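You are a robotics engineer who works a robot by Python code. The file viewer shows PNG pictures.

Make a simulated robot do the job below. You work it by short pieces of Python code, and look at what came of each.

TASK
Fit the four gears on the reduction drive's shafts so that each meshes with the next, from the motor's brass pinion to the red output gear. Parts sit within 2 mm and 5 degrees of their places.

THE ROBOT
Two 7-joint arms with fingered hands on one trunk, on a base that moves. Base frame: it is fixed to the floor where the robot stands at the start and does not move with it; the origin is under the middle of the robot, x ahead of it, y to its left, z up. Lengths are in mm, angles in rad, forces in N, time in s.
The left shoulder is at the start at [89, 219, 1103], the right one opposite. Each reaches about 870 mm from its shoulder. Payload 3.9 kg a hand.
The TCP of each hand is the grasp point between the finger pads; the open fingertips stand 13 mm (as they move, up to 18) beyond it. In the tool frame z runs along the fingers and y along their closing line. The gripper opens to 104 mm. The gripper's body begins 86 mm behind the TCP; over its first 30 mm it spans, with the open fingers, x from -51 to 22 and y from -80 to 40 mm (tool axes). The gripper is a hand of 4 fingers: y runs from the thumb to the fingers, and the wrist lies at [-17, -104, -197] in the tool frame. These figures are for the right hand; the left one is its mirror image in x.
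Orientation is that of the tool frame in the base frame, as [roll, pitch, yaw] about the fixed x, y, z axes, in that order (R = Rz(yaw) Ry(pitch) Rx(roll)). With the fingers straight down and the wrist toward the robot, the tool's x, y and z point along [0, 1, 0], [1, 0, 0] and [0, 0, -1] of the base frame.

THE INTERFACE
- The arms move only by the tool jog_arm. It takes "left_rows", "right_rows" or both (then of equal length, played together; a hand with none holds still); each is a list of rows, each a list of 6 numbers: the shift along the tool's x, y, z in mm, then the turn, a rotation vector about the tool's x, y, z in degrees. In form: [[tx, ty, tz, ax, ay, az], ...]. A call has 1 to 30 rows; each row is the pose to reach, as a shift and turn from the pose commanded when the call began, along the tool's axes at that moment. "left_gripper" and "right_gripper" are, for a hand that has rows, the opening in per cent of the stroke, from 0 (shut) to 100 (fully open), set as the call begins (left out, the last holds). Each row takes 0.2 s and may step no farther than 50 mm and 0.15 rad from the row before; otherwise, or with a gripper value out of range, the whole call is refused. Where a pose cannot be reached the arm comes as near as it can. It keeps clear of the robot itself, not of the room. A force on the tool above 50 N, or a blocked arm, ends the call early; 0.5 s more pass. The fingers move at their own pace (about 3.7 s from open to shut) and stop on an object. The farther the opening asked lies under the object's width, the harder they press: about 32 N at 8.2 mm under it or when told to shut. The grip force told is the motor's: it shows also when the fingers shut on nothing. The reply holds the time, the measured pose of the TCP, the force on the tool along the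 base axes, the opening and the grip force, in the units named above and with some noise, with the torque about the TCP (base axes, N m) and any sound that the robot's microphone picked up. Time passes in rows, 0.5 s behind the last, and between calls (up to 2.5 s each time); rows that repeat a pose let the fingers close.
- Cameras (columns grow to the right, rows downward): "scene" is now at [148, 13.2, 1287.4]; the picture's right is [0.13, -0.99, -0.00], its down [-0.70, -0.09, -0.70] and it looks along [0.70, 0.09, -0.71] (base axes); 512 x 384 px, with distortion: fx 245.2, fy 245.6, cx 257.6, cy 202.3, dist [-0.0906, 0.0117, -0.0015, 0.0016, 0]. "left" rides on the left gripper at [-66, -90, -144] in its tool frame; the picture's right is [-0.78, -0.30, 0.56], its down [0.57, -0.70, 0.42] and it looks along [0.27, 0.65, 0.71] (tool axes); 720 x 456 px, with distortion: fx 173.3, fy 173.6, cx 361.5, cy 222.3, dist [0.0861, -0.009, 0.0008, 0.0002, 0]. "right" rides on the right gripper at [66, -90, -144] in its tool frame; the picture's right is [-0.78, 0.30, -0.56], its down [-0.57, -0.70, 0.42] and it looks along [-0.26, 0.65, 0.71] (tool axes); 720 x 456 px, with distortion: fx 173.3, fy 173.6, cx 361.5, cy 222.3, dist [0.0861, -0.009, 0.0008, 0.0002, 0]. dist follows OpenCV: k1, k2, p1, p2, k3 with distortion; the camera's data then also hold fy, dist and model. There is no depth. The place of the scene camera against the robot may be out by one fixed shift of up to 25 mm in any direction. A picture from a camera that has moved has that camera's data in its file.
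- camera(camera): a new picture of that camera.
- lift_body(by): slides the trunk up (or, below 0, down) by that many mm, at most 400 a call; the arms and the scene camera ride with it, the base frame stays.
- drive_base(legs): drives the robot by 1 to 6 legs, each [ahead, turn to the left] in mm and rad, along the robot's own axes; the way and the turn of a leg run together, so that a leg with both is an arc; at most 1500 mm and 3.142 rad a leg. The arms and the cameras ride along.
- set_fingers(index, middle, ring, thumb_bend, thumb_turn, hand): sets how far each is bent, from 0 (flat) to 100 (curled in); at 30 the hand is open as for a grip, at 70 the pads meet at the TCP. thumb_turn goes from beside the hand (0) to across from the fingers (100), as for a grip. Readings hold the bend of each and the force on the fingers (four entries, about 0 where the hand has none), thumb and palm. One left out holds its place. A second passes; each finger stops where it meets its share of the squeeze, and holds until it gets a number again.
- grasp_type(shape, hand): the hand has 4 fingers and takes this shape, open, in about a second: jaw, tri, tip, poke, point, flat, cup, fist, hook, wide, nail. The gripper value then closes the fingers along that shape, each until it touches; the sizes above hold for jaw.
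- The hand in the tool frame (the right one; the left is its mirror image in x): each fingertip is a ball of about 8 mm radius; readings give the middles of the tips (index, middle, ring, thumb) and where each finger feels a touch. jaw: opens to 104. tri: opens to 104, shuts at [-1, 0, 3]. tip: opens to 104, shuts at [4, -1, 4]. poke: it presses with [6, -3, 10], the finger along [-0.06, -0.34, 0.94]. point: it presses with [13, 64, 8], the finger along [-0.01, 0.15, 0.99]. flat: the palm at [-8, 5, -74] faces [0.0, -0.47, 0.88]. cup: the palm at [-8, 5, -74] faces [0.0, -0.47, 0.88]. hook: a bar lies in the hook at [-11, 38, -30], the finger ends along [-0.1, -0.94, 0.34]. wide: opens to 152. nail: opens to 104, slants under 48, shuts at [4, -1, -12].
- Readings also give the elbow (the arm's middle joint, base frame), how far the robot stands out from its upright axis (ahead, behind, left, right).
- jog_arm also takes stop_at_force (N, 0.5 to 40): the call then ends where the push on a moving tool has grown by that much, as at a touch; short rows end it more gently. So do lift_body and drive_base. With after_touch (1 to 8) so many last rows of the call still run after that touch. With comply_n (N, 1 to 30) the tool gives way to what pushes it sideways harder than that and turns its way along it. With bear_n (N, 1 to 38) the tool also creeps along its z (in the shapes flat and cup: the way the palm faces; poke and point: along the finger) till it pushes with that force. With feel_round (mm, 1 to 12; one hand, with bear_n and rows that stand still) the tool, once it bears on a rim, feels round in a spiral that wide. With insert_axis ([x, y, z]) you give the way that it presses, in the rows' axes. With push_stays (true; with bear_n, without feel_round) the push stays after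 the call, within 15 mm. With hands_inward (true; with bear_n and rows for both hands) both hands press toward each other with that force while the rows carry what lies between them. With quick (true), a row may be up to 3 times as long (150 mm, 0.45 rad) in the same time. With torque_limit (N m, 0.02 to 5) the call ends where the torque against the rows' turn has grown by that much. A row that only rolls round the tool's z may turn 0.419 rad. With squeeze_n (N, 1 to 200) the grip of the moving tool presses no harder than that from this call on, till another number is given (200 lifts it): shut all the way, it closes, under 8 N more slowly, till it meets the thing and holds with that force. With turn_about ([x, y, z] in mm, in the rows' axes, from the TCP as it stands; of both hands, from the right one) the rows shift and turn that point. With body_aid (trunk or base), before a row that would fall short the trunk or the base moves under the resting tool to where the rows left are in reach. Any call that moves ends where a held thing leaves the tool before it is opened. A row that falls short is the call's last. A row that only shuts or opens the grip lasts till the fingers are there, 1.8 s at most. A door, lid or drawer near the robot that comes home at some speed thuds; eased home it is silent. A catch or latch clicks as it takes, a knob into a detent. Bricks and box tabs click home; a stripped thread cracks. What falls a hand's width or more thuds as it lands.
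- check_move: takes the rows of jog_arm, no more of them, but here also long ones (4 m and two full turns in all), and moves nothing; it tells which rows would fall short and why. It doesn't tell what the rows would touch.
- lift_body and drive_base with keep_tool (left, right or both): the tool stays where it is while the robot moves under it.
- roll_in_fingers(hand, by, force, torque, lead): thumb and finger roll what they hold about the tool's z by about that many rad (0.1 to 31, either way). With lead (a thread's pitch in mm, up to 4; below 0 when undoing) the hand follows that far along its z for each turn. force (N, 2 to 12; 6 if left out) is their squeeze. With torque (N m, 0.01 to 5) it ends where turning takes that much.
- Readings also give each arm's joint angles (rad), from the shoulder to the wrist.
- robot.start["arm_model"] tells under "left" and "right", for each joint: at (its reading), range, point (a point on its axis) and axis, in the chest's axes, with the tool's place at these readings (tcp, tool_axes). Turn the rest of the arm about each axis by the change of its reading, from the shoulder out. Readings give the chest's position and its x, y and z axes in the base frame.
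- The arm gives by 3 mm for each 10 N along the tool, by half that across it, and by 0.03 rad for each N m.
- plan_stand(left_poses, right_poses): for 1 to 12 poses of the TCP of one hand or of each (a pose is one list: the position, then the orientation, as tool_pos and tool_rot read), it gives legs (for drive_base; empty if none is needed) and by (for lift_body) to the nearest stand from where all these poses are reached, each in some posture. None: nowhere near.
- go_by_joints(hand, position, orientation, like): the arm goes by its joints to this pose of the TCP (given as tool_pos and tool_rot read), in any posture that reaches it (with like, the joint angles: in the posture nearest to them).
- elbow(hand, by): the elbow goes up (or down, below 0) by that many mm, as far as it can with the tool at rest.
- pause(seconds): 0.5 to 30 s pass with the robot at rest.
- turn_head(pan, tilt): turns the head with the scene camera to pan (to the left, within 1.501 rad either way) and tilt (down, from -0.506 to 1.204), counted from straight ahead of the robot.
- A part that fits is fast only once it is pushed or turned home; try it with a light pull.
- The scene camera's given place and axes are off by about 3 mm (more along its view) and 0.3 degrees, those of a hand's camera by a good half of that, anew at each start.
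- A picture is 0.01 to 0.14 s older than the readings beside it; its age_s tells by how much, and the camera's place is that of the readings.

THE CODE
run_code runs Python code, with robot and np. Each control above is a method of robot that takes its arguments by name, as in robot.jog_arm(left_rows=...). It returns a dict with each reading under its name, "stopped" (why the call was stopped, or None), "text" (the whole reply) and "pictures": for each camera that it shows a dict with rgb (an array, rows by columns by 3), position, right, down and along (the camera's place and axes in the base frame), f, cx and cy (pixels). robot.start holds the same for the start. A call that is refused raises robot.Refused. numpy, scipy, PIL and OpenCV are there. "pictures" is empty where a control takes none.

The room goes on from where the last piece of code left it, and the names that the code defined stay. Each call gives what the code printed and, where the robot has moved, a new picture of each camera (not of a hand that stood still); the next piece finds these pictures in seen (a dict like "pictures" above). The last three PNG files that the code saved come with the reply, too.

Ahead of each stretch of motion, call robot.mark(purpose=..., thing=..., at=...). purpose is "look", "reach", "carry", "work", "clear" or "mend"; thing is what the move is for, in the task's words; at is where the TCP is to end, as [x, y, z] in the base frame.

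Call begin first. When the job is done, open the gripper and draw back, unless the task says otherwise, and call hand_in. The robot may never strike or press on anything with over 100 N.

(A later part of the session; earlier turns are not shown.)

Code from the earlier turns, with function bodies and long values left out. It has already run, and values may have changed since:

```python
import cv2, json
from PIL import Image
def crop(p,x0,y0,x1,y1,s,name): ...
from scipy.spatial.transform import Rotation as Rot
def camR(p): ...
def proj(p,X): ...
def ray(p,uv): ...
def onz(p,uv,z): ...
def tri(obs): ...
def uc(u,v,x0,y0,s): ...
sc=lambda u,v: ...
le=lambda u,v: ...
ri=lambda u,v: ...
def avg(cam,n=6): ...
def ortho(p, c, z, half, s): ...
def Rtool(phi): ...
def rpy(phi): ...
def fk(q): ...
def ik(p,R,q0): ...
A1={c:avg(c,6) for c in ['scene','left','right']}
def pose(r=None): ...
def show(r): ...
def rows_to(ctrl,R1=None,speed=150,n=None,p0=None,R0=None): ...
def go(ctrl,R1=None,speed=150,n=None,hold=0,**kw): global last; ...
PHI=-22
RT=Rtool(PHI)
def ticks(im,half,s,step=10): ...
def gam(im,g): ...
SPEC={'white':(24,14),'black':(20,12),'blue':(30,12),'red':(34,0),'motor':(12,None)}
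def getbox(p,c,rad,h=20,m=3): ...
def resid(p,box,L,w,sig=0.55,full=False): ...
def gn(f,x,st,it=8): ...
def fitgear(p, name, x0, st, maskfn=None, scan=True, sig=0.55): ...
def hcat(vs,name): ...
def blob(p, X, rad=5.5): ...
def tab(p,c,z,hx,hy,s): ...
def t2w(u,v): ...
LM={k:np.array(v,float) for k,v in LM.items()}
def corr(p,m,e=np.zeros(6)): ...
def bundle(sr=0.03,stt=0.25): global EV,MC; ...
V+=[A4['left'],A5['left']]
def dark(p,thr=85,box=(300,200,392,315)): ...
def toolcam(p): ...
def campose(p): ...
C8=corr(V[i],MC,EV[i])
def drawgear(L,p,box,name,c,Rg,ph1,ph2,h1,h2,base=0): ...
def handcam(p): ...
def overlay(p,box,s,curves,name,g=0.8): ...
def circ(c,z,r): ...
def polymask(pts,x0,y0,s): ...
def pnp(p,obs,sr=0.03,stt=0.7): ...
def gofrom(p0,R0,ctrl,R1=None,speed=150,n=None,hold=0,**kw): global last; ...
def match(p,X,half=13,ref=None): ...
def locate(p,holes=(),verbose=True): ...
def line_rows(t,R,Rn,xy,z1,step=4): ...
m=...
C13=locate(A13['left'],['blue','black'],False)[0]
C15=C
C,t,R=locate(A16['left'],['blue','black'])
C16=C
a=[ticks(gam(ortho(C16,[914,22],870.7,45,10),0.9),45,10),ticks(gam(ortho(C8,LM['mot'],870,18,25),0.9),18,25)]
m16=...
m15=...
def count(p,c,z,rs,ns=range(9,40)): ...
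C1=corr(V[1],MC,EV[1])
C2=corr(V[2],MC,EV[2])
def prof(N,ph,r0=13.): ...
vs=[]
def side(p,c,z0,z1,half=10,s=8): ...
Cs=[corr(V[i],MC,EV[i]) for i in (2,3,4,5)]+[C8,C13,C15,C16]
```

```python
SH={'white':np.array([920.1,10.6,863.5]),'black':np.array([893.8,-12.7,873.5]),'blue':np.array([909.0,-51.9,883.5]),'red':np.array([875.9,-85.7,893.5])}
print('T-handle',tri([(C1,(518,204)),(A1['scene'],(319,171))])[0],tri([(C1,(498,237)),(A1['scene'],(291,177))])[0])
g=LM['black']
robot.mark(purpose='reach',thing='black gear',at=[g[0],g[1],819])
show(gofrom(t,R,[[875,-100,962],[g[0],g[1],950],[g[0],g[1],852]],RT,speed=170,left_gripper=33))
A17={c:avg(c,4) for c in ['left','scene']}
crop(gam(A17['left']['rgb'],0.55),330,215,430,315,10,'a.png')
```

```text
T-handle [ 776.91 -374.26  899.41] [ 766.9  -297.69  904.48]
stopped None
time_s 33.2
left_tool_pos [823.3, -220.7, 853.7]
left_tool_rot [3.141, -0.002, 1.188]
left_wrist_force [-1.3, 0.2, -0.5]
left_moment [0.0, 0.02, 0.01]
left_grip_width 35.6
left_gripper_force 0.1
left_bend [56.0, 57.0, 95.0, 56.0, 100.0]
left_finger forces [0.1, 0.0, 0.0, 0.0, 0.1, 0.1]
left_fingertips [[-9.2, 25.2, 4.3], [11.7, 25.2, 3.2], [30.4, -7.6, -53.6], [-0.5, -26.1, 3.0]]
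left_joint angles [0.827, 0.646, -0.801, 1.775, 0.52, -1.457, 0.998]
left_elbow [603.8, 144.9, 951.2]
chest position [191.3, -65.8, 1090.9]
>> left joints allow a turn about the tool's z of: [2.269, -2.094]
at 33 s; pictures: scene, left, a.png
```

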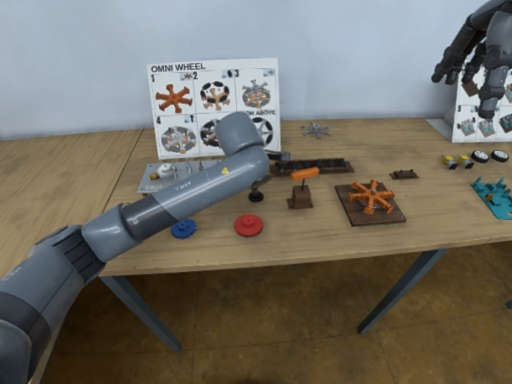

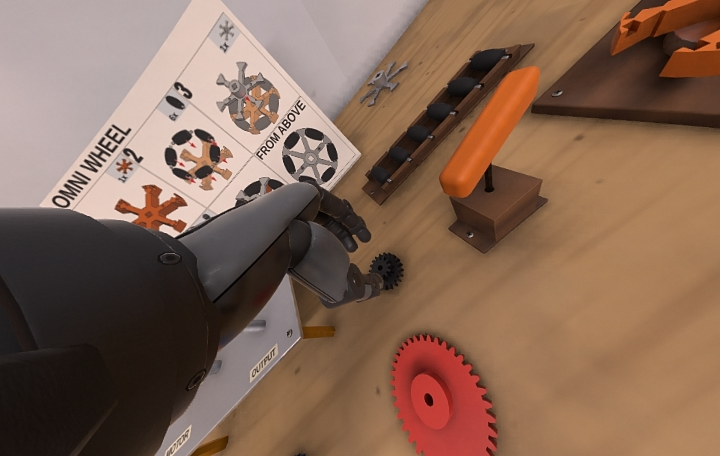

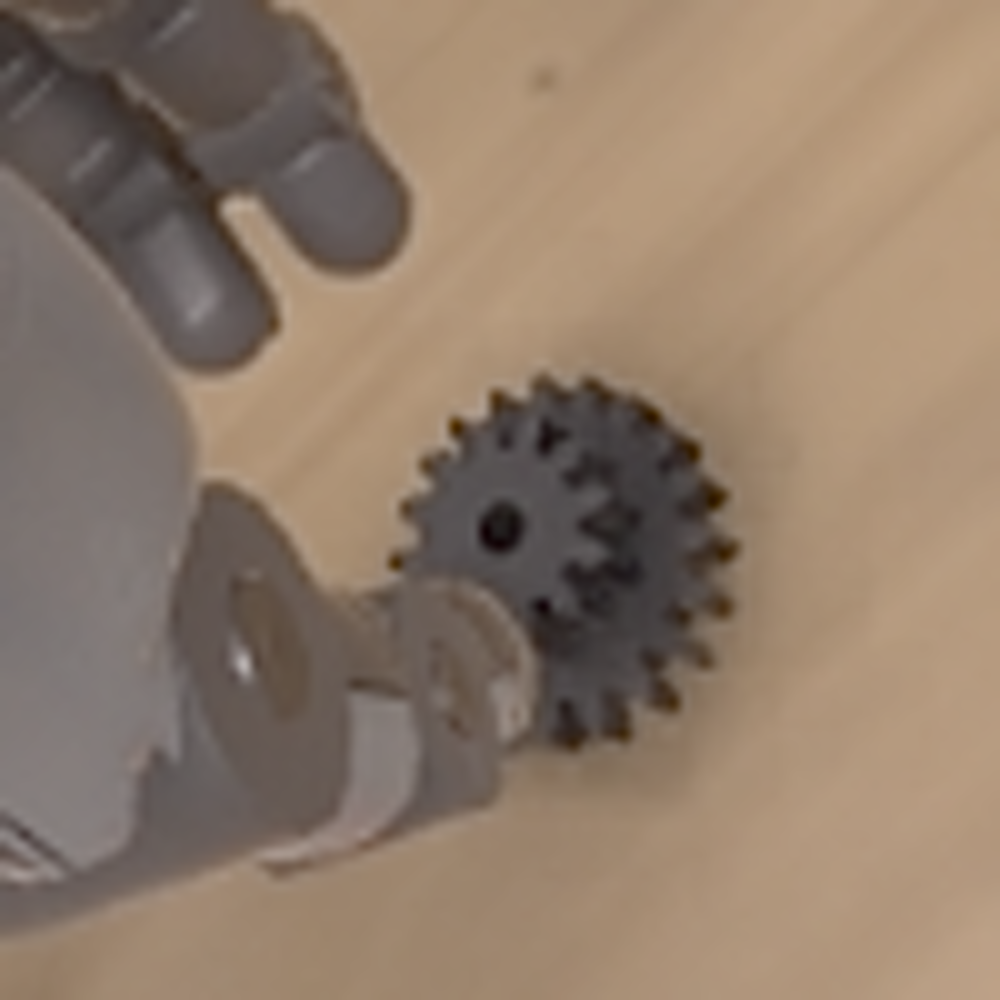

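```python
def locate2(p,keys):
    q=corr(p,MC); C,t,R,res=pnp(p,[(LM[k],blob(q,LM[k])) for k in keys]); print('located',t,np.degrees(Rot.from_matrix(R@Rtool(0).T).as_rotvec()),res); return C,t,R
C,t,R=locate2(A17['left'],['red','k5','k6'])
h=onz(C,blob(C,LM['black']),816.6);print(h,LM['black'])
mm=polymask([(370,540),(420,380),(600,340),(770,480),(770,700),(560,790),(550,650),(500,570),(420,555)],330,215,10)
vs=[]
for N in (19,21,20):
    SPEC['black']=(N,12)
    x,e,v=fitgear(C,'black',[h[0],h[1],798.6,0,0,8,18,0,0],[.3,.3,0,.01,.02,0,0,0,0],mm);vs.append(v);print(N,x[:3],np.degrees(x[3:5]),e)
hcat(vs,'b.png'); XB=x
phi=(np.degrees(x[4])+15+37)%30-37; print(phi)
assert np.linalg.norm(h-LM['black'])<2
Rg=Rtool(phi); tg=h[:2]-(Rg@[0.4,-0.3,0])[:2]
show(gofrom(t,R,[[*tg,838],[*tg,816]],Rg,speed=35,stop_at_force=3))
A18={c:avg(c,4) for c in ['left']}
C,t,R=locate2(A18['left'],['red','k5','k6']); h=onz(C,blob(C,LM['black']),816.6);print(h,R.T@(h-t))
crop(gam(A18['left']['rgb'],0.55),320,210,410,310,10,'a.png')
```

```text
located [ 824.59 -221.8   852.13] [  0.08   0.08 -21.83] [-0.07 -0.03  0.01  0.25  0.22 -0.15]
[ 823.78 -220.68  816.6 ] [ 824.1  -220.98  816.64]
19 [ 823.43 -220.87  798.6 ] [ 6.82 27.13] 6.09144040026855
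21 [ 823.38 -219.82  798.6 ] [ 3.28 27.97] 5.122533431903898
20 [ 823.71 -220.76  798.6 ] [ 7.28 25.97] 3.763016648093617
-19.033681950405494
stopped None
time_s 35.1
left_tool_pos [821.9, -220.9, 817.9]
left_tool_rot [-3.138, 0.0, 1.238]
left_wrist_force [0.4, 0.9, -0.2]
left_moment [0.01, 0.02, 0.02]
left_grip_width 35.6
left_gripper_force 0.1
left_bend [56.0, 57.0, 95.0, 56.0, 100.0]
left_finger forces [0.0, 0.0, 0.1, 0.0, 0.1, 0.0]
left_fingertips [[-9.2, 25.2, 4.3], [11.7, 25.2, 3.2], [30.4, -7.6, -53.6], [-0.5, -26.1, 3.0]]
left_joint angles [0.791, 0.63, -0.852, 1.74, 0.454, -1.415, 1.066]
left_elbow [596.1, 142.1, 943.8]
chest position [191.2, -65.9, 1091.3]
>> left joints allow a turn about the tool's z of: [2.269, -1.047]
located [ 824.27 -221.33  817.55] [  0.02   0.08 -18.98] [ 0.06 -0.07 -1.6   2.96  0.2  -0.13]
[ 824.7  -221.04  816.6 ] [0.41 0.32 0.95]
at 35 s; pictures: scene, left, b.png, a.png
```

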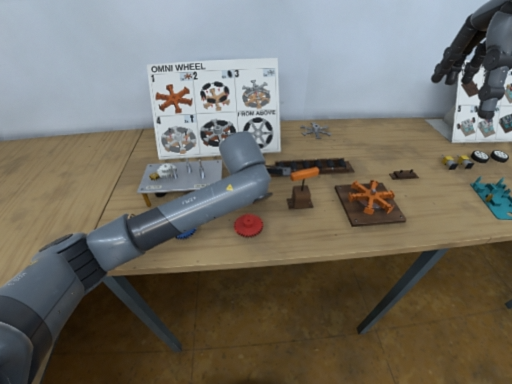

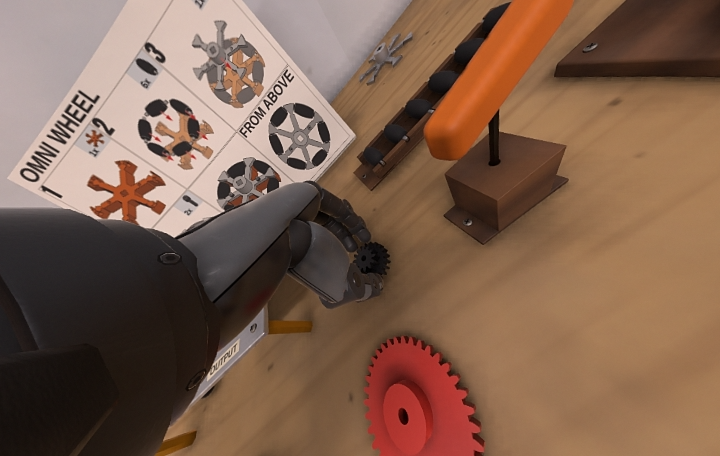

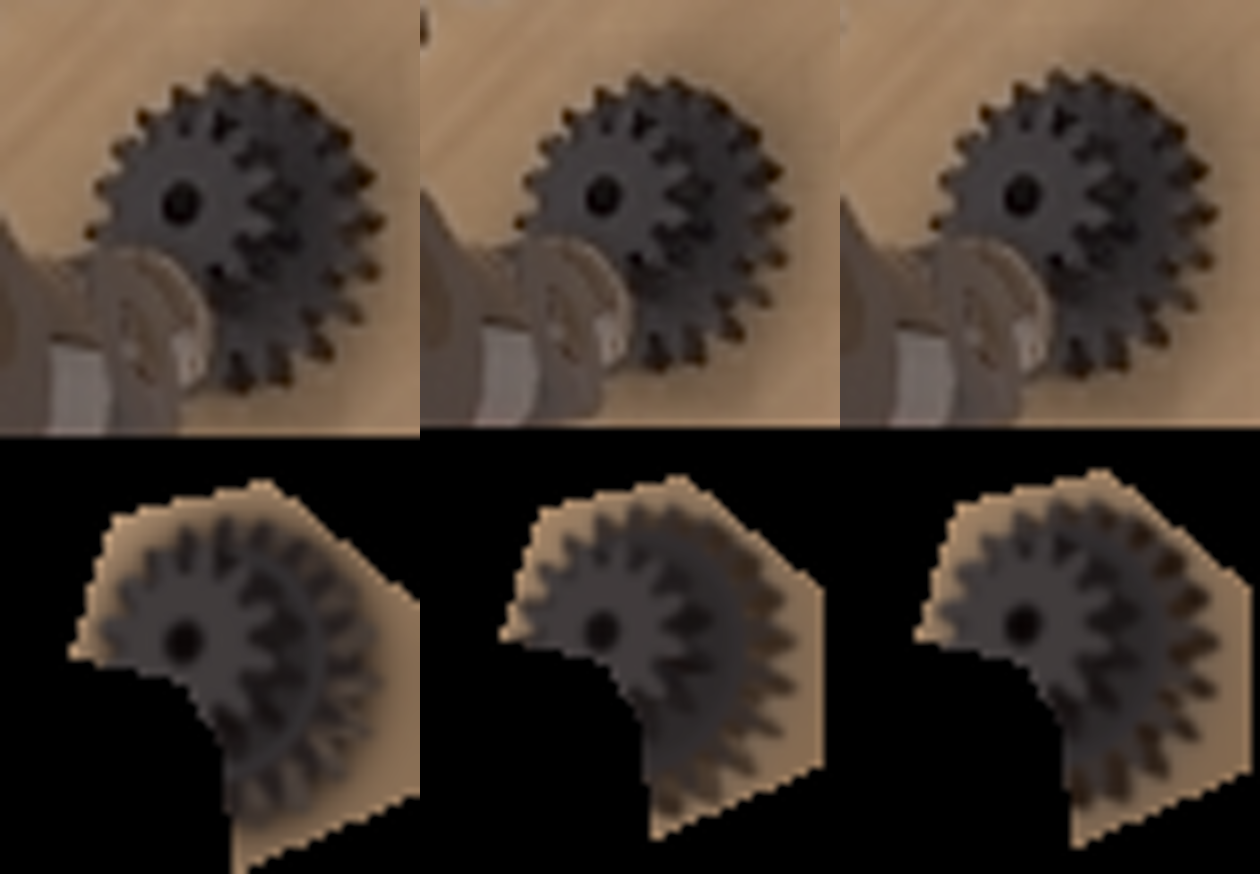

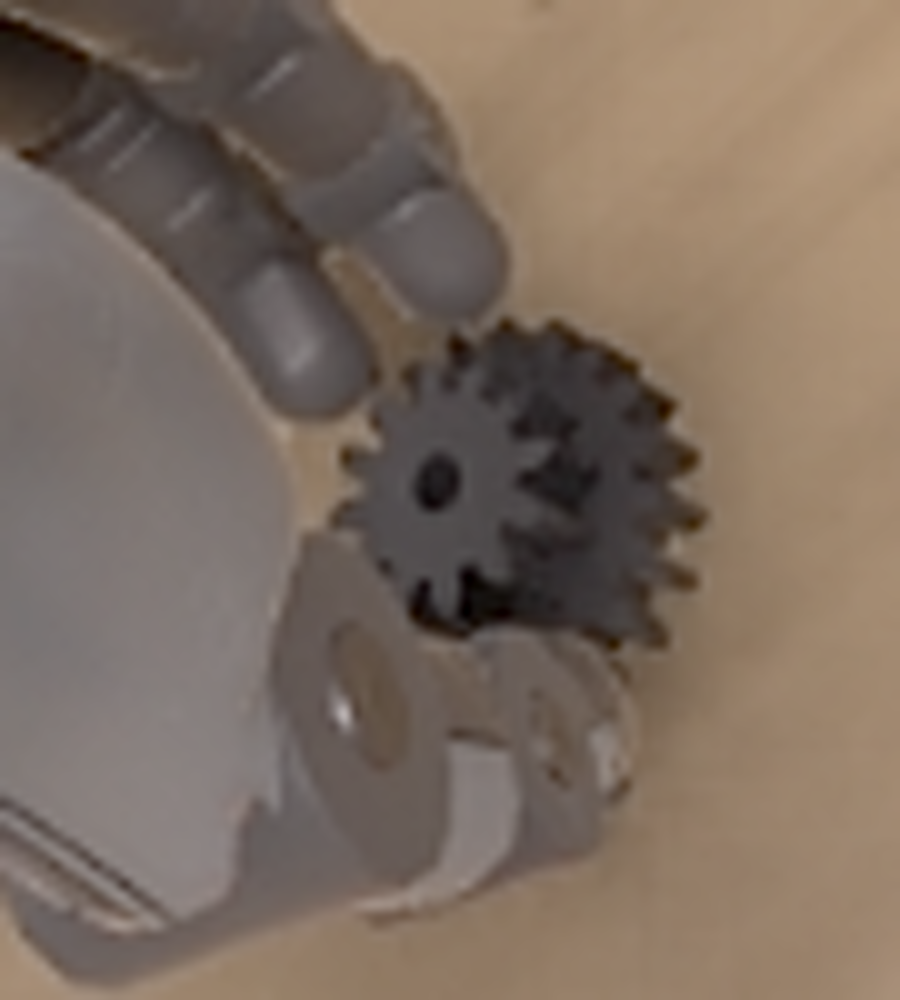

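```python
last=robot.jog_arm(left_rows=[[0,0.3,-1.2,0,0,0]]*7,left_gripper=0,squeeze_n=8); show(last)
A19={c:avg(c,4) for c in ['left']}
C,t,R=locate2(A19['left'],['red','k6']); h=onz(C,blob(C,LM['black']),816.6);print(h,R.T@(h-t),blob(C,LM['black']))
crop(gam(A19['left']['rgb'],0.55),320,210,410,310,10,'a.png')
```

```text
stopped None
time_s 36.9
left_tool_pos [823.2, -220.3, 819.2]
left_tool_rot [-3.14, 0.0, 1.238]
left_wrist_force [-0.1, -0.8, 0.1]
left_moment [0.01, -0.02, 0.02]
left_grip_width 23.2
left_gripper_force 7.9
left_bend [62.0, 60.0, 100.0, 61.0, 100.0]
left_finger forces [4.1, 3.6, 0.1, 0.0, 8.6, 0.0]
left_fingertips [[-8.1, 17.4, 3.9], [10.8, 20.1, 4.4], [30.4, -6.7, -60.8], [0.2, -20.5, 2.7]]
left_joint angles [0.791, 0.63, -0.852, 1.742, 0.456, -1.417, 1.066]
left_elbow [598.4, 147.1, 942.6]
chest position [191.1, -65.9, 1091.3]
>> left_mean force: [-0.09, 0.2, 0.93]
>> left_touch: [[-4.9, 19.1, 12.0], [9.7, 18.4, 11.6], -, [0.7, -17.5, 5.1]]
>> right_mean force: [0.07, -0.11, 0.0]
>> left joints allow a turn about the tool's z of: [2.269, -1.047]
located [ 824.12 -221.75  818.58] [  0.05   0.18 -19.08] [ 0.06 -0.03 -0.11  0.  ]
[ 823.32 -220.82  816.6 ] [ 0.63 -1.05  1.98] [364.03 259.4 ]
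at 37 s; pictures: scene, left, a.png
```

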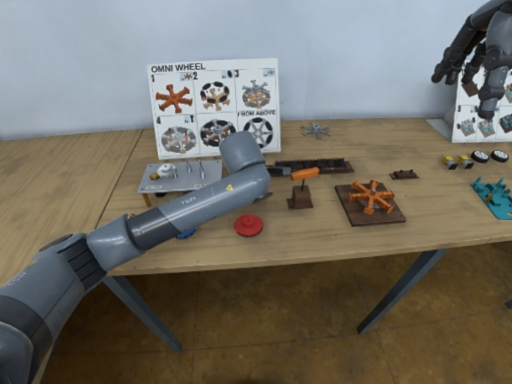

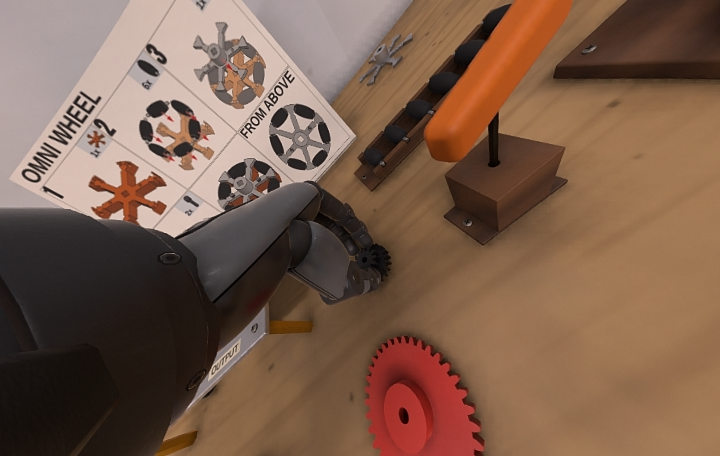

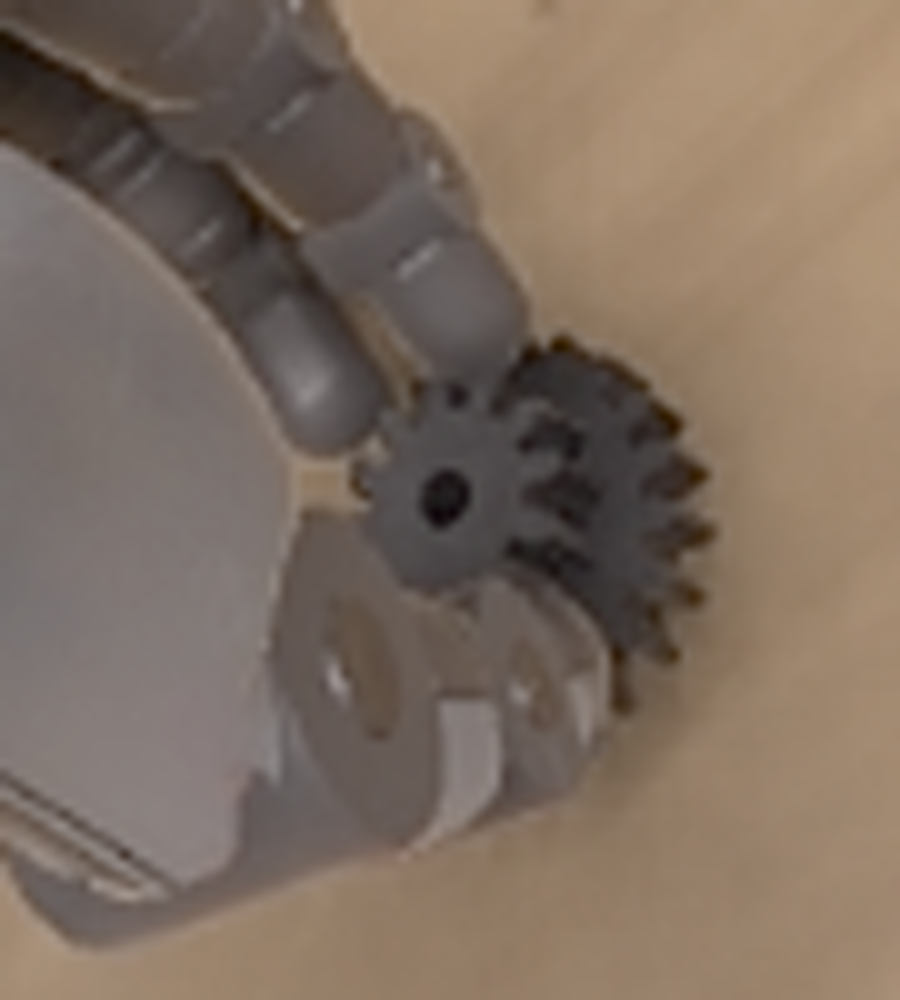

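```python
last=robot.jog_arm(left_rows=[[0,0,-0.6,0,0,0]]*2,left_gripper=0,squeeze_n=12); show(last)
A20={c:avg(c,4) for c in ['left']}
C,t,R=locate2(A20['left'],['red','k6']); h=onz(C,blob(C,LM['black']),816.6);print(h,R.T@(h-t),blob(C,LM['black']))
crop(gam(A20['left']['rgb'],0.55),320,210,410,310,10,'a.png')
mb=polymask([(390,480),(420,430),(500,420),(560,310),(700,350),(770,520),(720,720),(640,740),(620,620),(530,560),(420,565)],320,210,10)
vs=[]
for A in (A19,A20):
    H=handcam(A['left']); h=onz(H,blob(H,np.array([0,0,-2.])),-2.2)
    x,e,v=fitgear(H,'black',[h[0],h[1],-20.2,0,0,8,18,0,0],[.3,.3,0,.01,.02,0,0,.01,.01],mb);print(h,x[:3],np.degrees(x[[3,4,7,8]]),e);vs.append(v)
hcat(vs,'b.png')
```

```text
stopped None
time_s 37.7
left_tool_pos [823.2, -220.4, 819.6]
left_tool_rot [-3.14, 0.0, 1.238]
left_wrist_force [0.2, 0.1, 2.1]
left_moment [0.01, 0.01, -0.02]
left_grip_width 22.4
left_gripper_force 12.2
left_bend [62.0, 60.0, 100.0, 61.0, 100.0]
left_finger forces [5.7, 5.0, 0.1, 0.0, 11.4, 0.0]
left_fingertips [[-8.1, 17.4, 3.9], [10.8, 20.1, 4.4], [29.8, -4.4, -63.7], [0.2, -20.5, 2.7]]
left_joint angles [0.792, 0.63, -0.85, 1.742, 0.456, -1.417, 1.066]
left_elbow [598.4, 147.1, 942.6]
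chest position [191.1, -65.8, 1091.3]
>> left_touch: [[-4.1, 19.2, 13.7], [8.7, 18.0, 11.8], -, [0.7, -17.6, 5.6]]
>> left joints allow a turn about the tool's z of: [2.269, -1.047]
located [ 824.14 -221.96  819.  ] [  0.02   0.17 -19.08] [ 0.06 -0.03 -0.14 -0.  ]
[ 823.66 -221.08  816.6 ] [ 0.68 -0.73  2.4 ] [364.12 259.28]
[-0.58  1.02 -2.2 ] [ -0.78   1.03 -20.2 ] [ 4.1  23.15 -0.49  0.15] 2.182087204275253
[-0.57  0.87 -2.2 ] [ -0.83   1.29 -20.2 ] [ 4.63 22.21  1.23  0.76] 2.1377994655470958
at 38 s; pictures: scene, a.png, b.png
```

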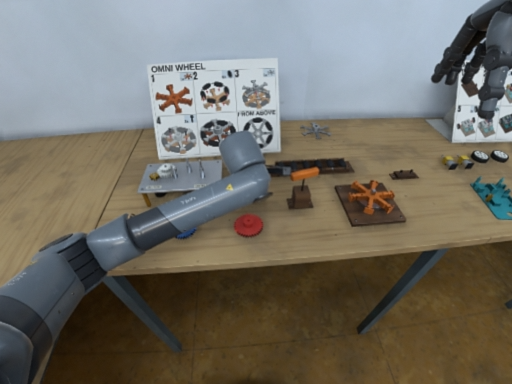

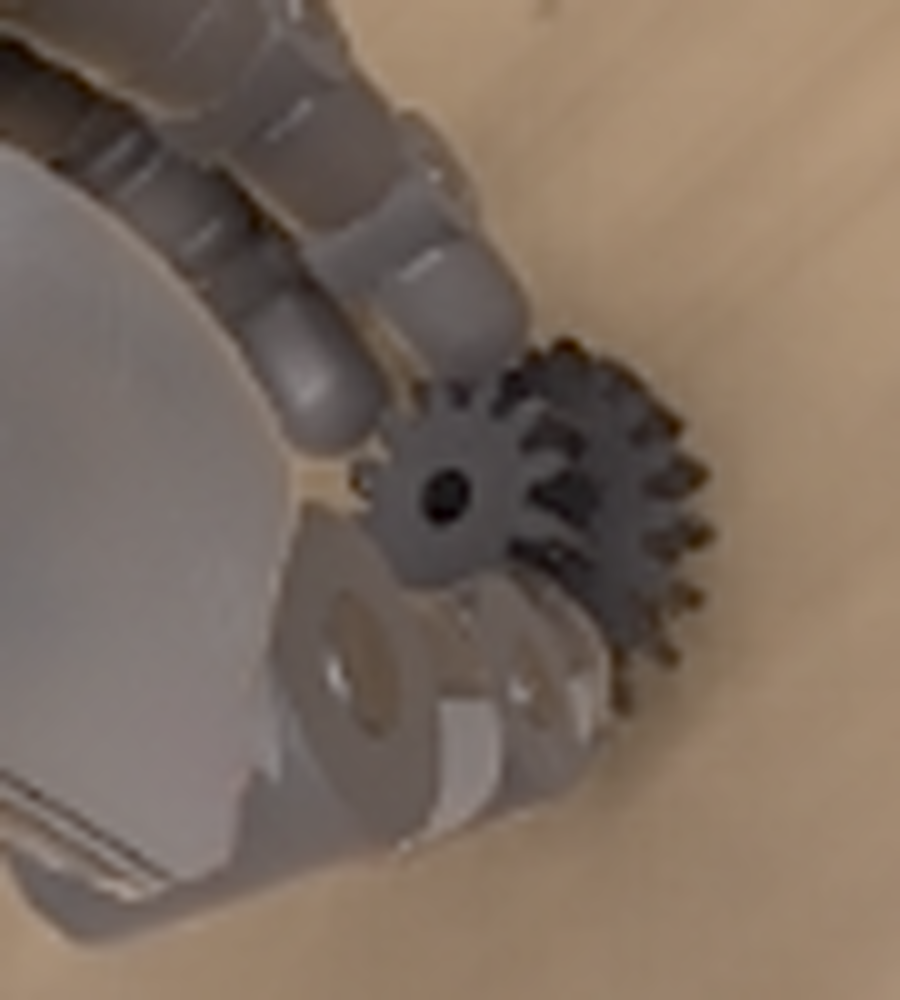

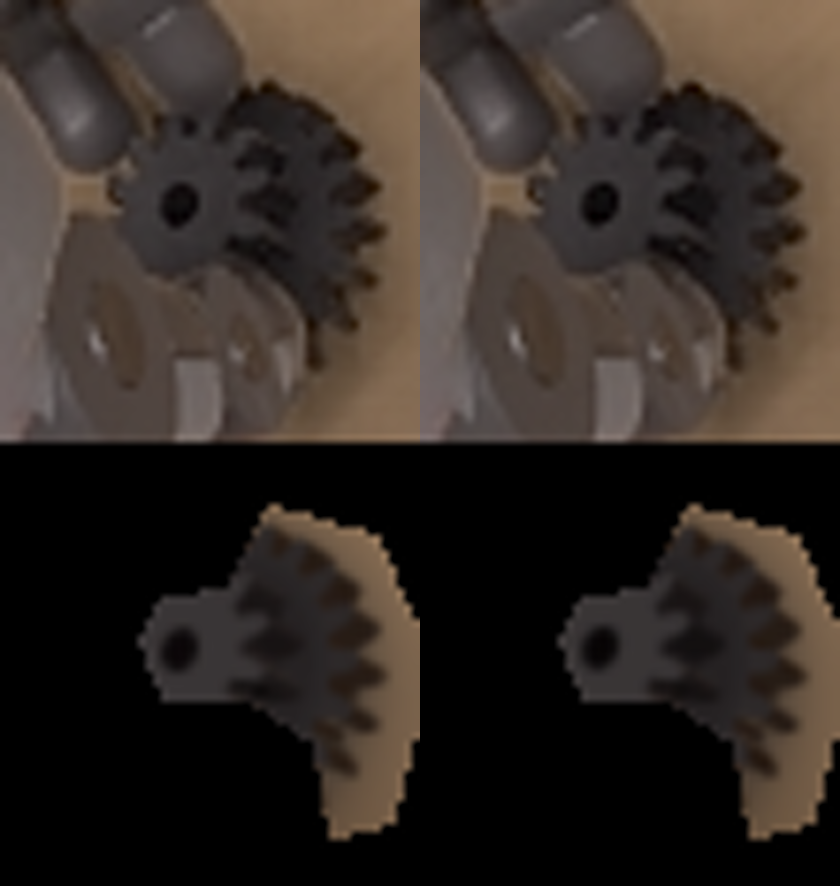

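```python
robot.mark(purpose='mend',thing='black gear',at=[824,-221.5,820])
last=robot.jog_arm(left_rows=[[0,0,0,0,0,0],[0,-0.3,-1.5,0,0,0]],left_gripper=28)
print(last['left_grip_width'],last['left_tool_pos'],last.get('left_touch'))
last=robot.jog_arm(left_rows=[[0,0,0,0,0,0]]*5,left_gripper=0,squeeze_n=9); show(last)
A21={c:avg(c,4) for c in ['left']}
C,t,R=locate2(A21['left'],['red','k6']); h=onz(C,blob(C,LM['black']),816.6);print(h,R.T@(h-t),blob(C,LM['black']))
crop(gam(A21['left']['rgb'],0.55),320,210,410,310,10,'a.png')
```

```text
29.6 [822.3, -218.9, 821.8] None
stopped None
time_s 40.7
left_tool_pos [822.5, -218.7, 821.8]
left_tool_rot [-3.14, 0.0, 1.238]
left_wrist_force [0.6, -0.9, 0.3]
left_moment [-0.01, 0.0, -0.01]
left_grip_width 17.3
left_gripper_force 6.7
left_bend [63.0, 64.0, 100.0, 61.0, 100.0]
left_finger forces [4.1, 3.0, 0.0, 0.0, 6.6, 0.0]
left_fingertips [[-7.9, 15.4, 4.8], [11.3, 15.0, 4.4], [29.2, -5.9, -61.5], [0.3, -20.1, 2.8]]
left_joint angles [0.792, 0.632, -0.848, 1.745, 0.457, -1.422, 1.065]
left_elbow [597.3, 144.3, 946.0]
chest position [191.1, -65.9, 1091.3]
>> left_mean force: [0.03, -0.03, 0.46]
>> left_touch: [[-5.1, 11.9, 4.1], [8.6, 9.6, 4.0], -, [0.5, -14.6, 3.4]]
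>> right_mean force: [0.04, 0.11, 0.01]
>> left joints allow a turn about the tool's z of: [2.269, -1.047]
located [ 823.44 -221.63  820.88] [  0.13   0.15 -18.96] [-0.01 -0.02  0.    0.  ]
[ 823.79 -220.2   816.6 ] [ 1.46 -0.12  4.29] [364.34 259.67]
at 41 s; pictures: scene, left, a.png
```

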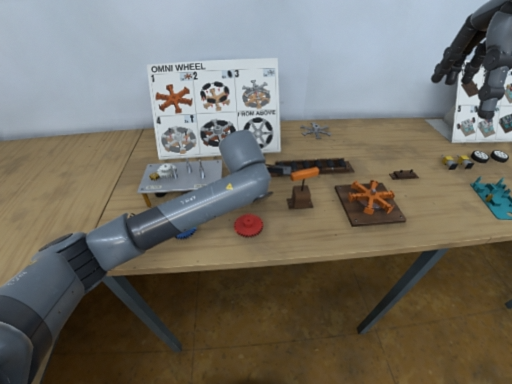

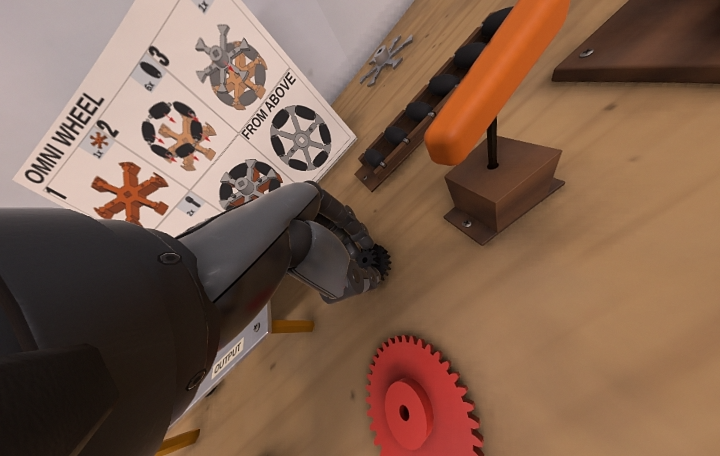

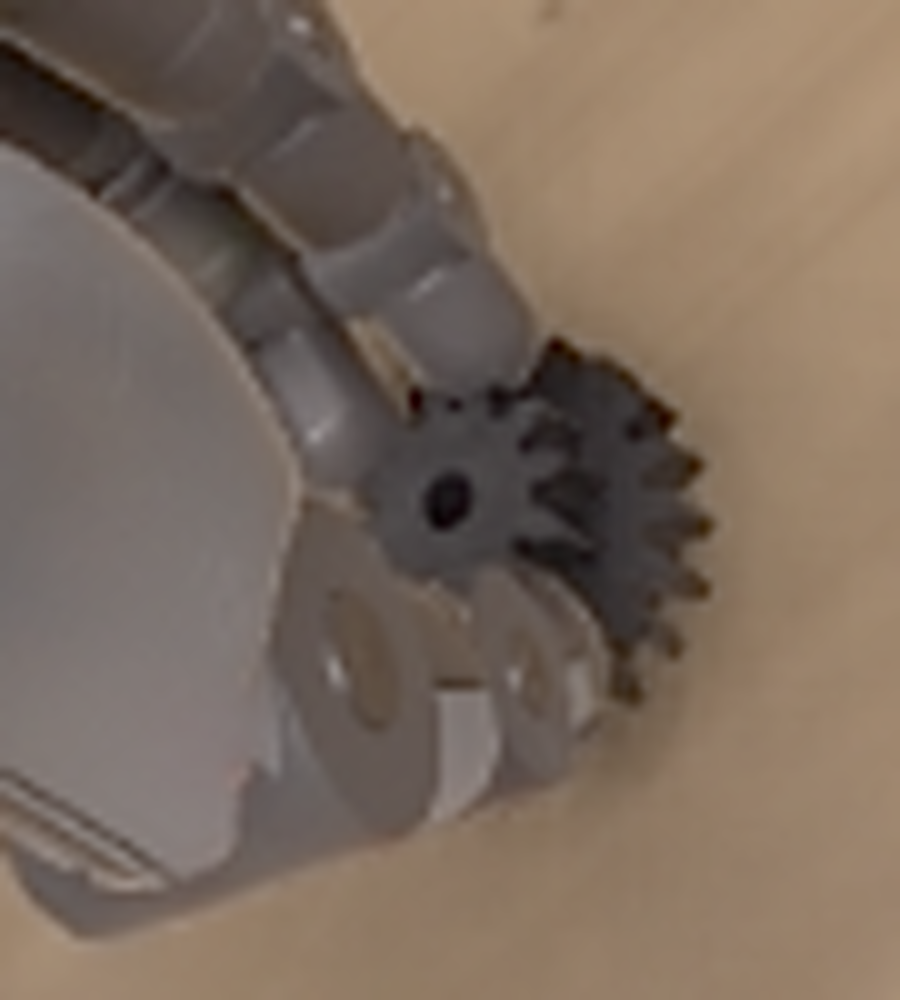

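```python
last=robot.jog_arm(left_rows=[[0,0,0.5,0,0,0],[0,0,2.6,0,0,0]],left_gripper=0,squeeze_n=2)
print(last['left_grip_width'],last['left_tool_pos'],last['left_wrist_force'],last.get('left_touch'))
last=robot.jog_arm(left_rows=[[0,0,0,0,0,0]]*2,left_gripper=0,squeeze_n=10); show(last)
A22={c:avg(c,4) for c in ['left']}
C,t,R=locate2(A22['left'],['red','k6']); h=onz(C,blob(C,LM['black']),816.6);print(h,R.T@(h-t),blob(C,LM['black']))
crop(gam(A22['left']['rgb'],0.55),320,210,410,310,10,'a.png')
```

```text
18.0 [822.6, -218.9, 821.4] [-1.1, -0.1, 3.5] [[-7.4, 14.5, 9.4], [8.1, 10.7, 4.8], None, [0.5, -14.6, 3.8]]
stopped None
time_s 42.4
left_tool_pos [822.4, -218.9, 821.4]
left_tool_rot [-3.141, -0.001, 1.237]
left_wrist_force [0.5, 0.0, 3.0]
left_moment [-0.04, 0.0, 0.01]
left_grip_width 17.6
left_gripper_force 10.1
left_bend [63.0, 64.0, 100.0, 62.0, 100.0]
left_finger forces [6.7, 4.6, 0.0, 0.1, 11.4, 0.0]
left_fingertips [[-8.5, 15.7, 3.4], [11.2, 15.7, 4.0], [30.0, -5.0, -63.1], [0.5, -19.3, 3.1]]
left_joint angles [0.792, 0.63, -0.85, 1.744, 0.454, -1.421, 1.066]
left_elbow [599.8, 144.9, 944.0]
chest position [192.4, -65.1, 1090.2]
>> left_mean force: [-0.46, 0.37, 3.91]
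>> left_touch: [[-6.7, 13.2, 6.8], [8.8, 10.0, 4.3], -, [0.7, -14.3, 4.4]]
>> right_mean force: [-0.23, -0.1, 0.07]
>> left joints allow a turn about the tool's z of: [2.269, -1.047]
located [ 823.26 -221.83  820.39] [  0.03  -0.02 -19.05] [ 0.09 -0.04 -0.17  0.04]
[ 823.87 -220.28  816.6 ] [1.66 0.07 3.79] [363.87 259.48]
at 42 s; pictures: scene, a.png
```

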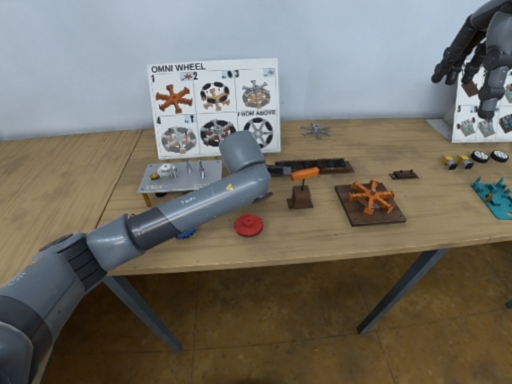

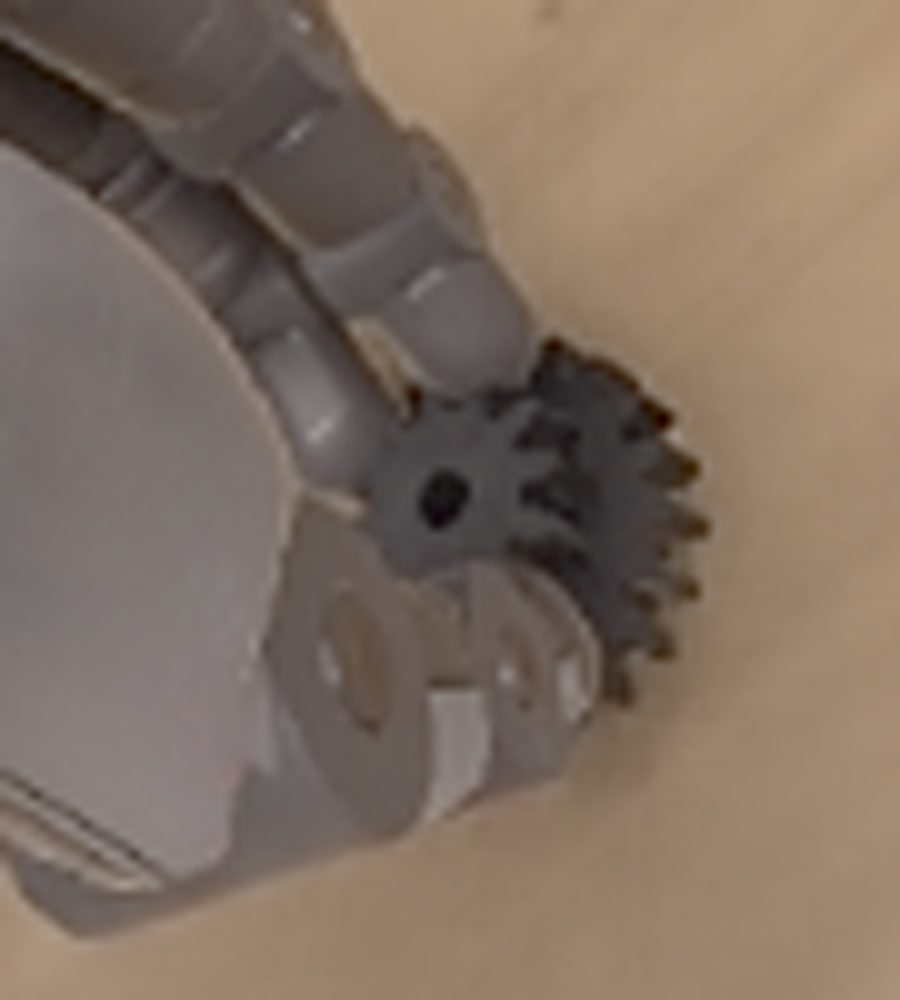

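```python
def inhand(p,name,ztop,mask,x0=None,h2=18):
    H=handcam(p); h=onz(H,blob(H,np.array([0,0,ztop],float)),ztop)
    xi=[h[0],h[1],ztop-h2,0,0,8,h2,0,0]
    x,e,v=fitgear(H,name,xi,[.3,.3,0,.01,.02,0,0,0,0],mask)
    x2,e2,v=fitgear(H,name,x,[.3,.3,0,.01,.02,0,0,.015,.015],mask,scan=False)
    print('hole',h,'flat',x[:3],np.degrees(x[3:5]),round(e,2),'tilt',x2[:2],np.degrees(x2[[3,4,7,8]]),round(e2,2)); return h,x,x2,v
def meshphase(c0,N0,ph0,c1,N1):
    a=np.degrees(np.arctan2(*(np.array(c1[:2])-c0[:2])[::-1])); p0=360/N0
    d=(ph0+p0/2-a+p0/2)%p0-p0/2
    return (a+180-d*N0/N1)%(360/N1)
h,x,x2,v=inhand(A22['left'],'black',-3.8,mb)
want=meshphase(SH['white'],15,15.7,SH['black'],20)
dphi=(want-np.degrees(x[3])+9)%18-9; phi=PHI+dphi; print(want,phi)
Rn=Rtool(phi); off=Rot.from_euler('z',dphi,degrees=True).apply(x[:3])
tg=SH['black'][:2]-off[:2]
robot.mark(purpose='carry',thing='black gear',at=[tg[0],tg[1],895])
show(gofrom(t-[0,0,2],R,[[t[0],t[1],930],[845,-160,972],[*tg,972],[*tg,925]],Rn,speed=170))
A23={c:avg(c,4) for c in ['left','scene']}
C,t,R=locate(A23['left'],['blue'])
h,x,x2,v2=inhand(A23['left'],'black',-4.0,mb); hcat([v,v2],'b.png')
crop(gam(A23['left']['rgb'],0.6),320,200,440,330,8,'a.png')
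```

```text
hole [ 0.69  1.52 -3.8 ] flat [  0.75   1.72 -21.8 ] [ 6.37 24.01] 2.47 tilt [1.1  1.85] [ 6.5  24.14  0.79 -1.42] 2.44
6.917805713580073 -21.449534524367174
stopped stopped in row 10 (left hand): the held thing left the tool; the commanded pose is now the measured one
time_s 44.8
left_tool_pos [865.2, -94.8, 972.2]
left_tool_rot [3.141, 0.001, 1.211]
left_wrist_force [0.3, -0.1, 0.5]
left_moment [0.01, -0.01, -0.01]
left_grip_width 2.1
left_gripper_force 0.1
left_bend [70.0, 70.0, 95.0, 68.0, 100.0]
left_finger forces [0.0, 0.0, 0.2, 0.0, 0.0, 0.0]
left_fingertips [[-6.9, 6.7, 2.6], [11.1, 8.0, 3.2], [30.3, -6.8, -54.5], [-0.4, -11.2, 3.3]]
left_joint angles [0.803, 0.909, -0.456, 1.904, 0.806, -1.593, 0.78]
left_elbow [606.2, 213.7, 998.3]
chest position [194.6, -65.2, 1090.5]
>> left joints allow a turn about the tool's z of: [2.269, -2.443]
>> stopped in row 10 (left hand): the held thing left the tool; the commanded pose is now the measured one
located [866.56 -94.89 971.89] yaw [ -0.14  -0.12 -20.61] [('out', 0.96), ('mtr', 0.91), ('FR', 0.92), ('FL', 0.95), ('BR', 0.92), 'blue'] [ 0.16 -0.01  0.07  0.05 -0.11  0.04  0.16 -0.06  0.16 -0.21 -0.43  0.11]
hole [ 5.34  4.17 -4.  ] flat [  5.99   4.92 -22.  ] [11.25 26.25] 12.25 tilt [5.59 4.74] [11.03 25.   -0.06  2.32] 12.02
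at 45 s; pictures: scene, left, b.png, a.png
```

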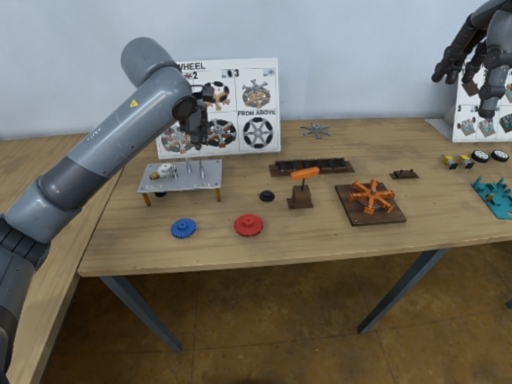

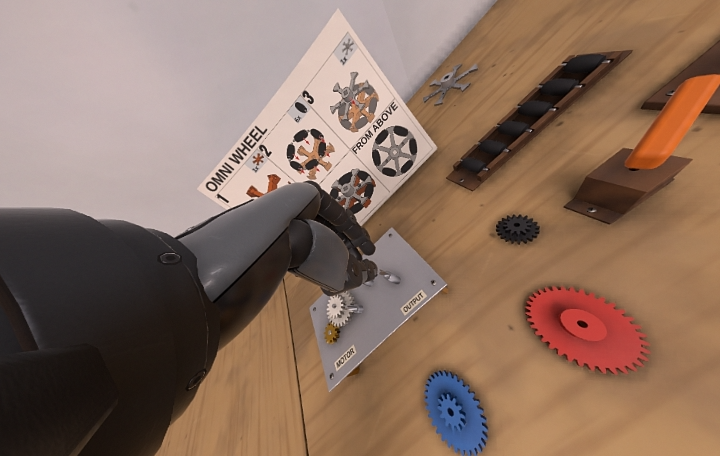

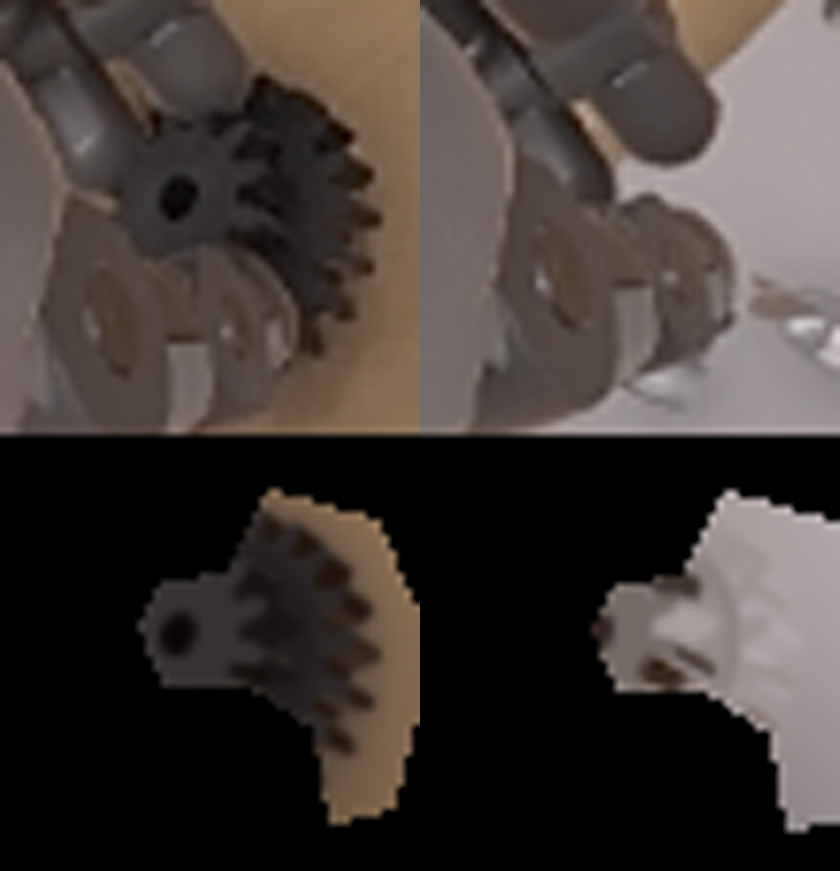

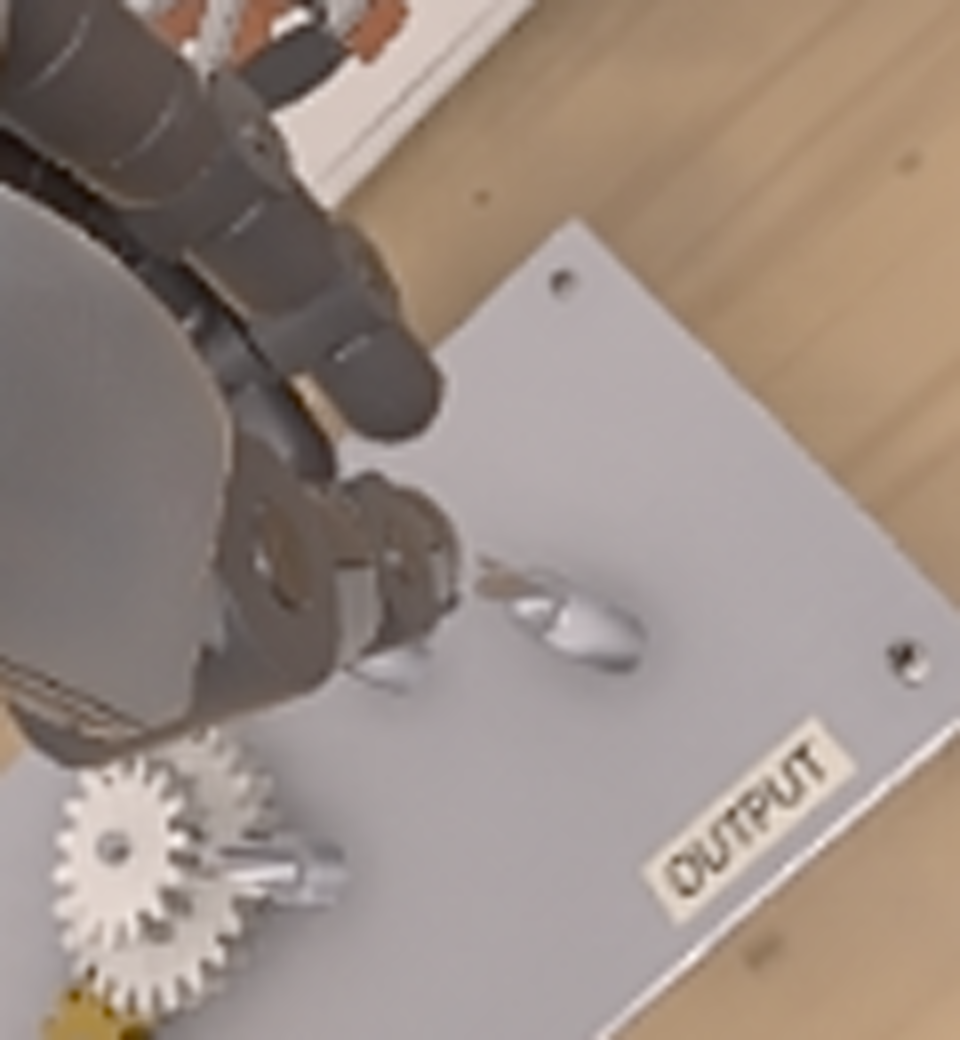

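```python
C,t,R=locate(A23['left'],['blue','red','k1','k2']); C23=C
h=onz(C,blob(C,onz(C,[516,226],816.6)),816.6); print(h)
x,e,v=fitgear(C,'black',[h[0],h[1],798.6,0,0,8,18,0,0],[.3,.3,0,.01,.02,0,0,0,0]);print(x[:3],np.degrees(x[3:5]),e); XB=x
mw=polymask([(40,900),(70,780),(160,755),(230,720),(290,800),(270,835),(190,835),(190,895),(275,905),(220,1010),(130,1025),(90,965)],320,200,8)
x2,e,v2=fitgear(C,'white',[*SH['white'],0.19,0.27,8,18,0,0],[.3,.3,0,.01,.02,0,0,0,0],mw);print('white',x2[:3],np.degrees(x2[3:5]),e)
hcat([v,v2,side(C,SH['black'],852,904,10,12),side(C,SH['red'],852,924,10,12)],'b.png')
LM['black']=np.r_[x[:2],816.6]
phi=(np.degrees(x[4])+15+48)%30-48; print('phi',phi)
robot.mark(purpose='mend',thing='black gear',at=[x[0],x[1],805])
last=robot.grasp_type(shape='nail',hand='left'); show(last)
Rg=Rtool(phi); tg=x[:2]-(Rg@[-4,-1,0])[:2]
show(gofrom(t,R,[[840,-170,972],[*tg,940],[*tg,842]],Rg,speed=140,left_gripper=33))
A24={c:avg(c,4) for c in ['left','scene','right']}
crop(gam(A24['left']['rgb'],0.55),300,190,430,320,8,'a.png')
```

```text
located [866.67 -94.66 971.56] yaw [ -0.13  -0.11 -20.62] [('out', 0.96), ('mtr', 0.91), ('FR', 0.92), ('FL', 0.95), ('BR', 0.92), 'blue', 'red', 'k1', 'k2'] [ 0.26 -0.12  0.1   0.03  0.02 -0.1   0.17 -0.05  0.2  -0.36 -0.23  0.15  0.01  0.09 -0.09  0.14 -0.29  0.04]
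[ 816.63 -251.55  816.6 ]
[ 816.72 -251.33  798.6 ] [0.48 6.32] 6.800931951408212
white [920.14  10.48 863.5 ] [10.38 15.54] 10.09674041856373
phi -38.68294328249016
stopped None
time_s 45.7
left_tool_pos [865.1, -94.6, 972.4]
left_tool_rot [3.141, 0.001, 1.211]
left_wrist_force [0.4, -0.3, 1.0]
left_moment [-0.02, 0.02, -0.01]
left_grip_width 91.8
left_gripper_force 0.1
left_bend [33.0, 92.0, 95.0, 36.0, 98.0]
left_finger forces [0.0, 0.0, 0.0, 0.1, 0.1, 0.1]
left_fingertips [[-12.7, 54.6, 3.8], [11.2, -3.9, -43.7], [30.3, -6.8, -54.5], [-1.5, -56.3, 1.5]]
left_joint angles [0.805, 0.908, -0.456, 1.904, 0.805, -1.595, 0.782]
left_elbow [606.2, 213.7, 998.3]
chest position [194.6, -64.7, 1090.5]
stopped None
time_s 48.9
left_tool_pos [818.7, -248.3, 843.2]
left_tool_rot [-3.135, 0.003, 0.891]
left_wrist_force [0.1, -0.4, 0.1]
left_moment [0.01, 0.0, -0.01]
left_grip_width 33.7
left_gripper_force 0.1
left_bend [69.0, 93.0, 95.0, 50.0, 100.0]
left_finger forces [0.1, 0.0, 0.1, 0.0, 0.1, 0.0]
left_fingertips [[-8.8, 24.0, -11.5], [10.5, -4.7, -45.8], [30.3, -6.8, -54.5], [-1.0, -25.3, -12.9]]
left_joint angles [0.84, 0.628, -0.794, 1.723, 0.646, -1.304, 0.71]
left_elbow [607.2, 137.9, 953.8]
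chest position [193.2, -65.0, 1089.6]
>> left joints allow a turn about the tool's z of: [1.92, -2.269]
at 49 s; pictures: scene, left, b.png, a.png
```

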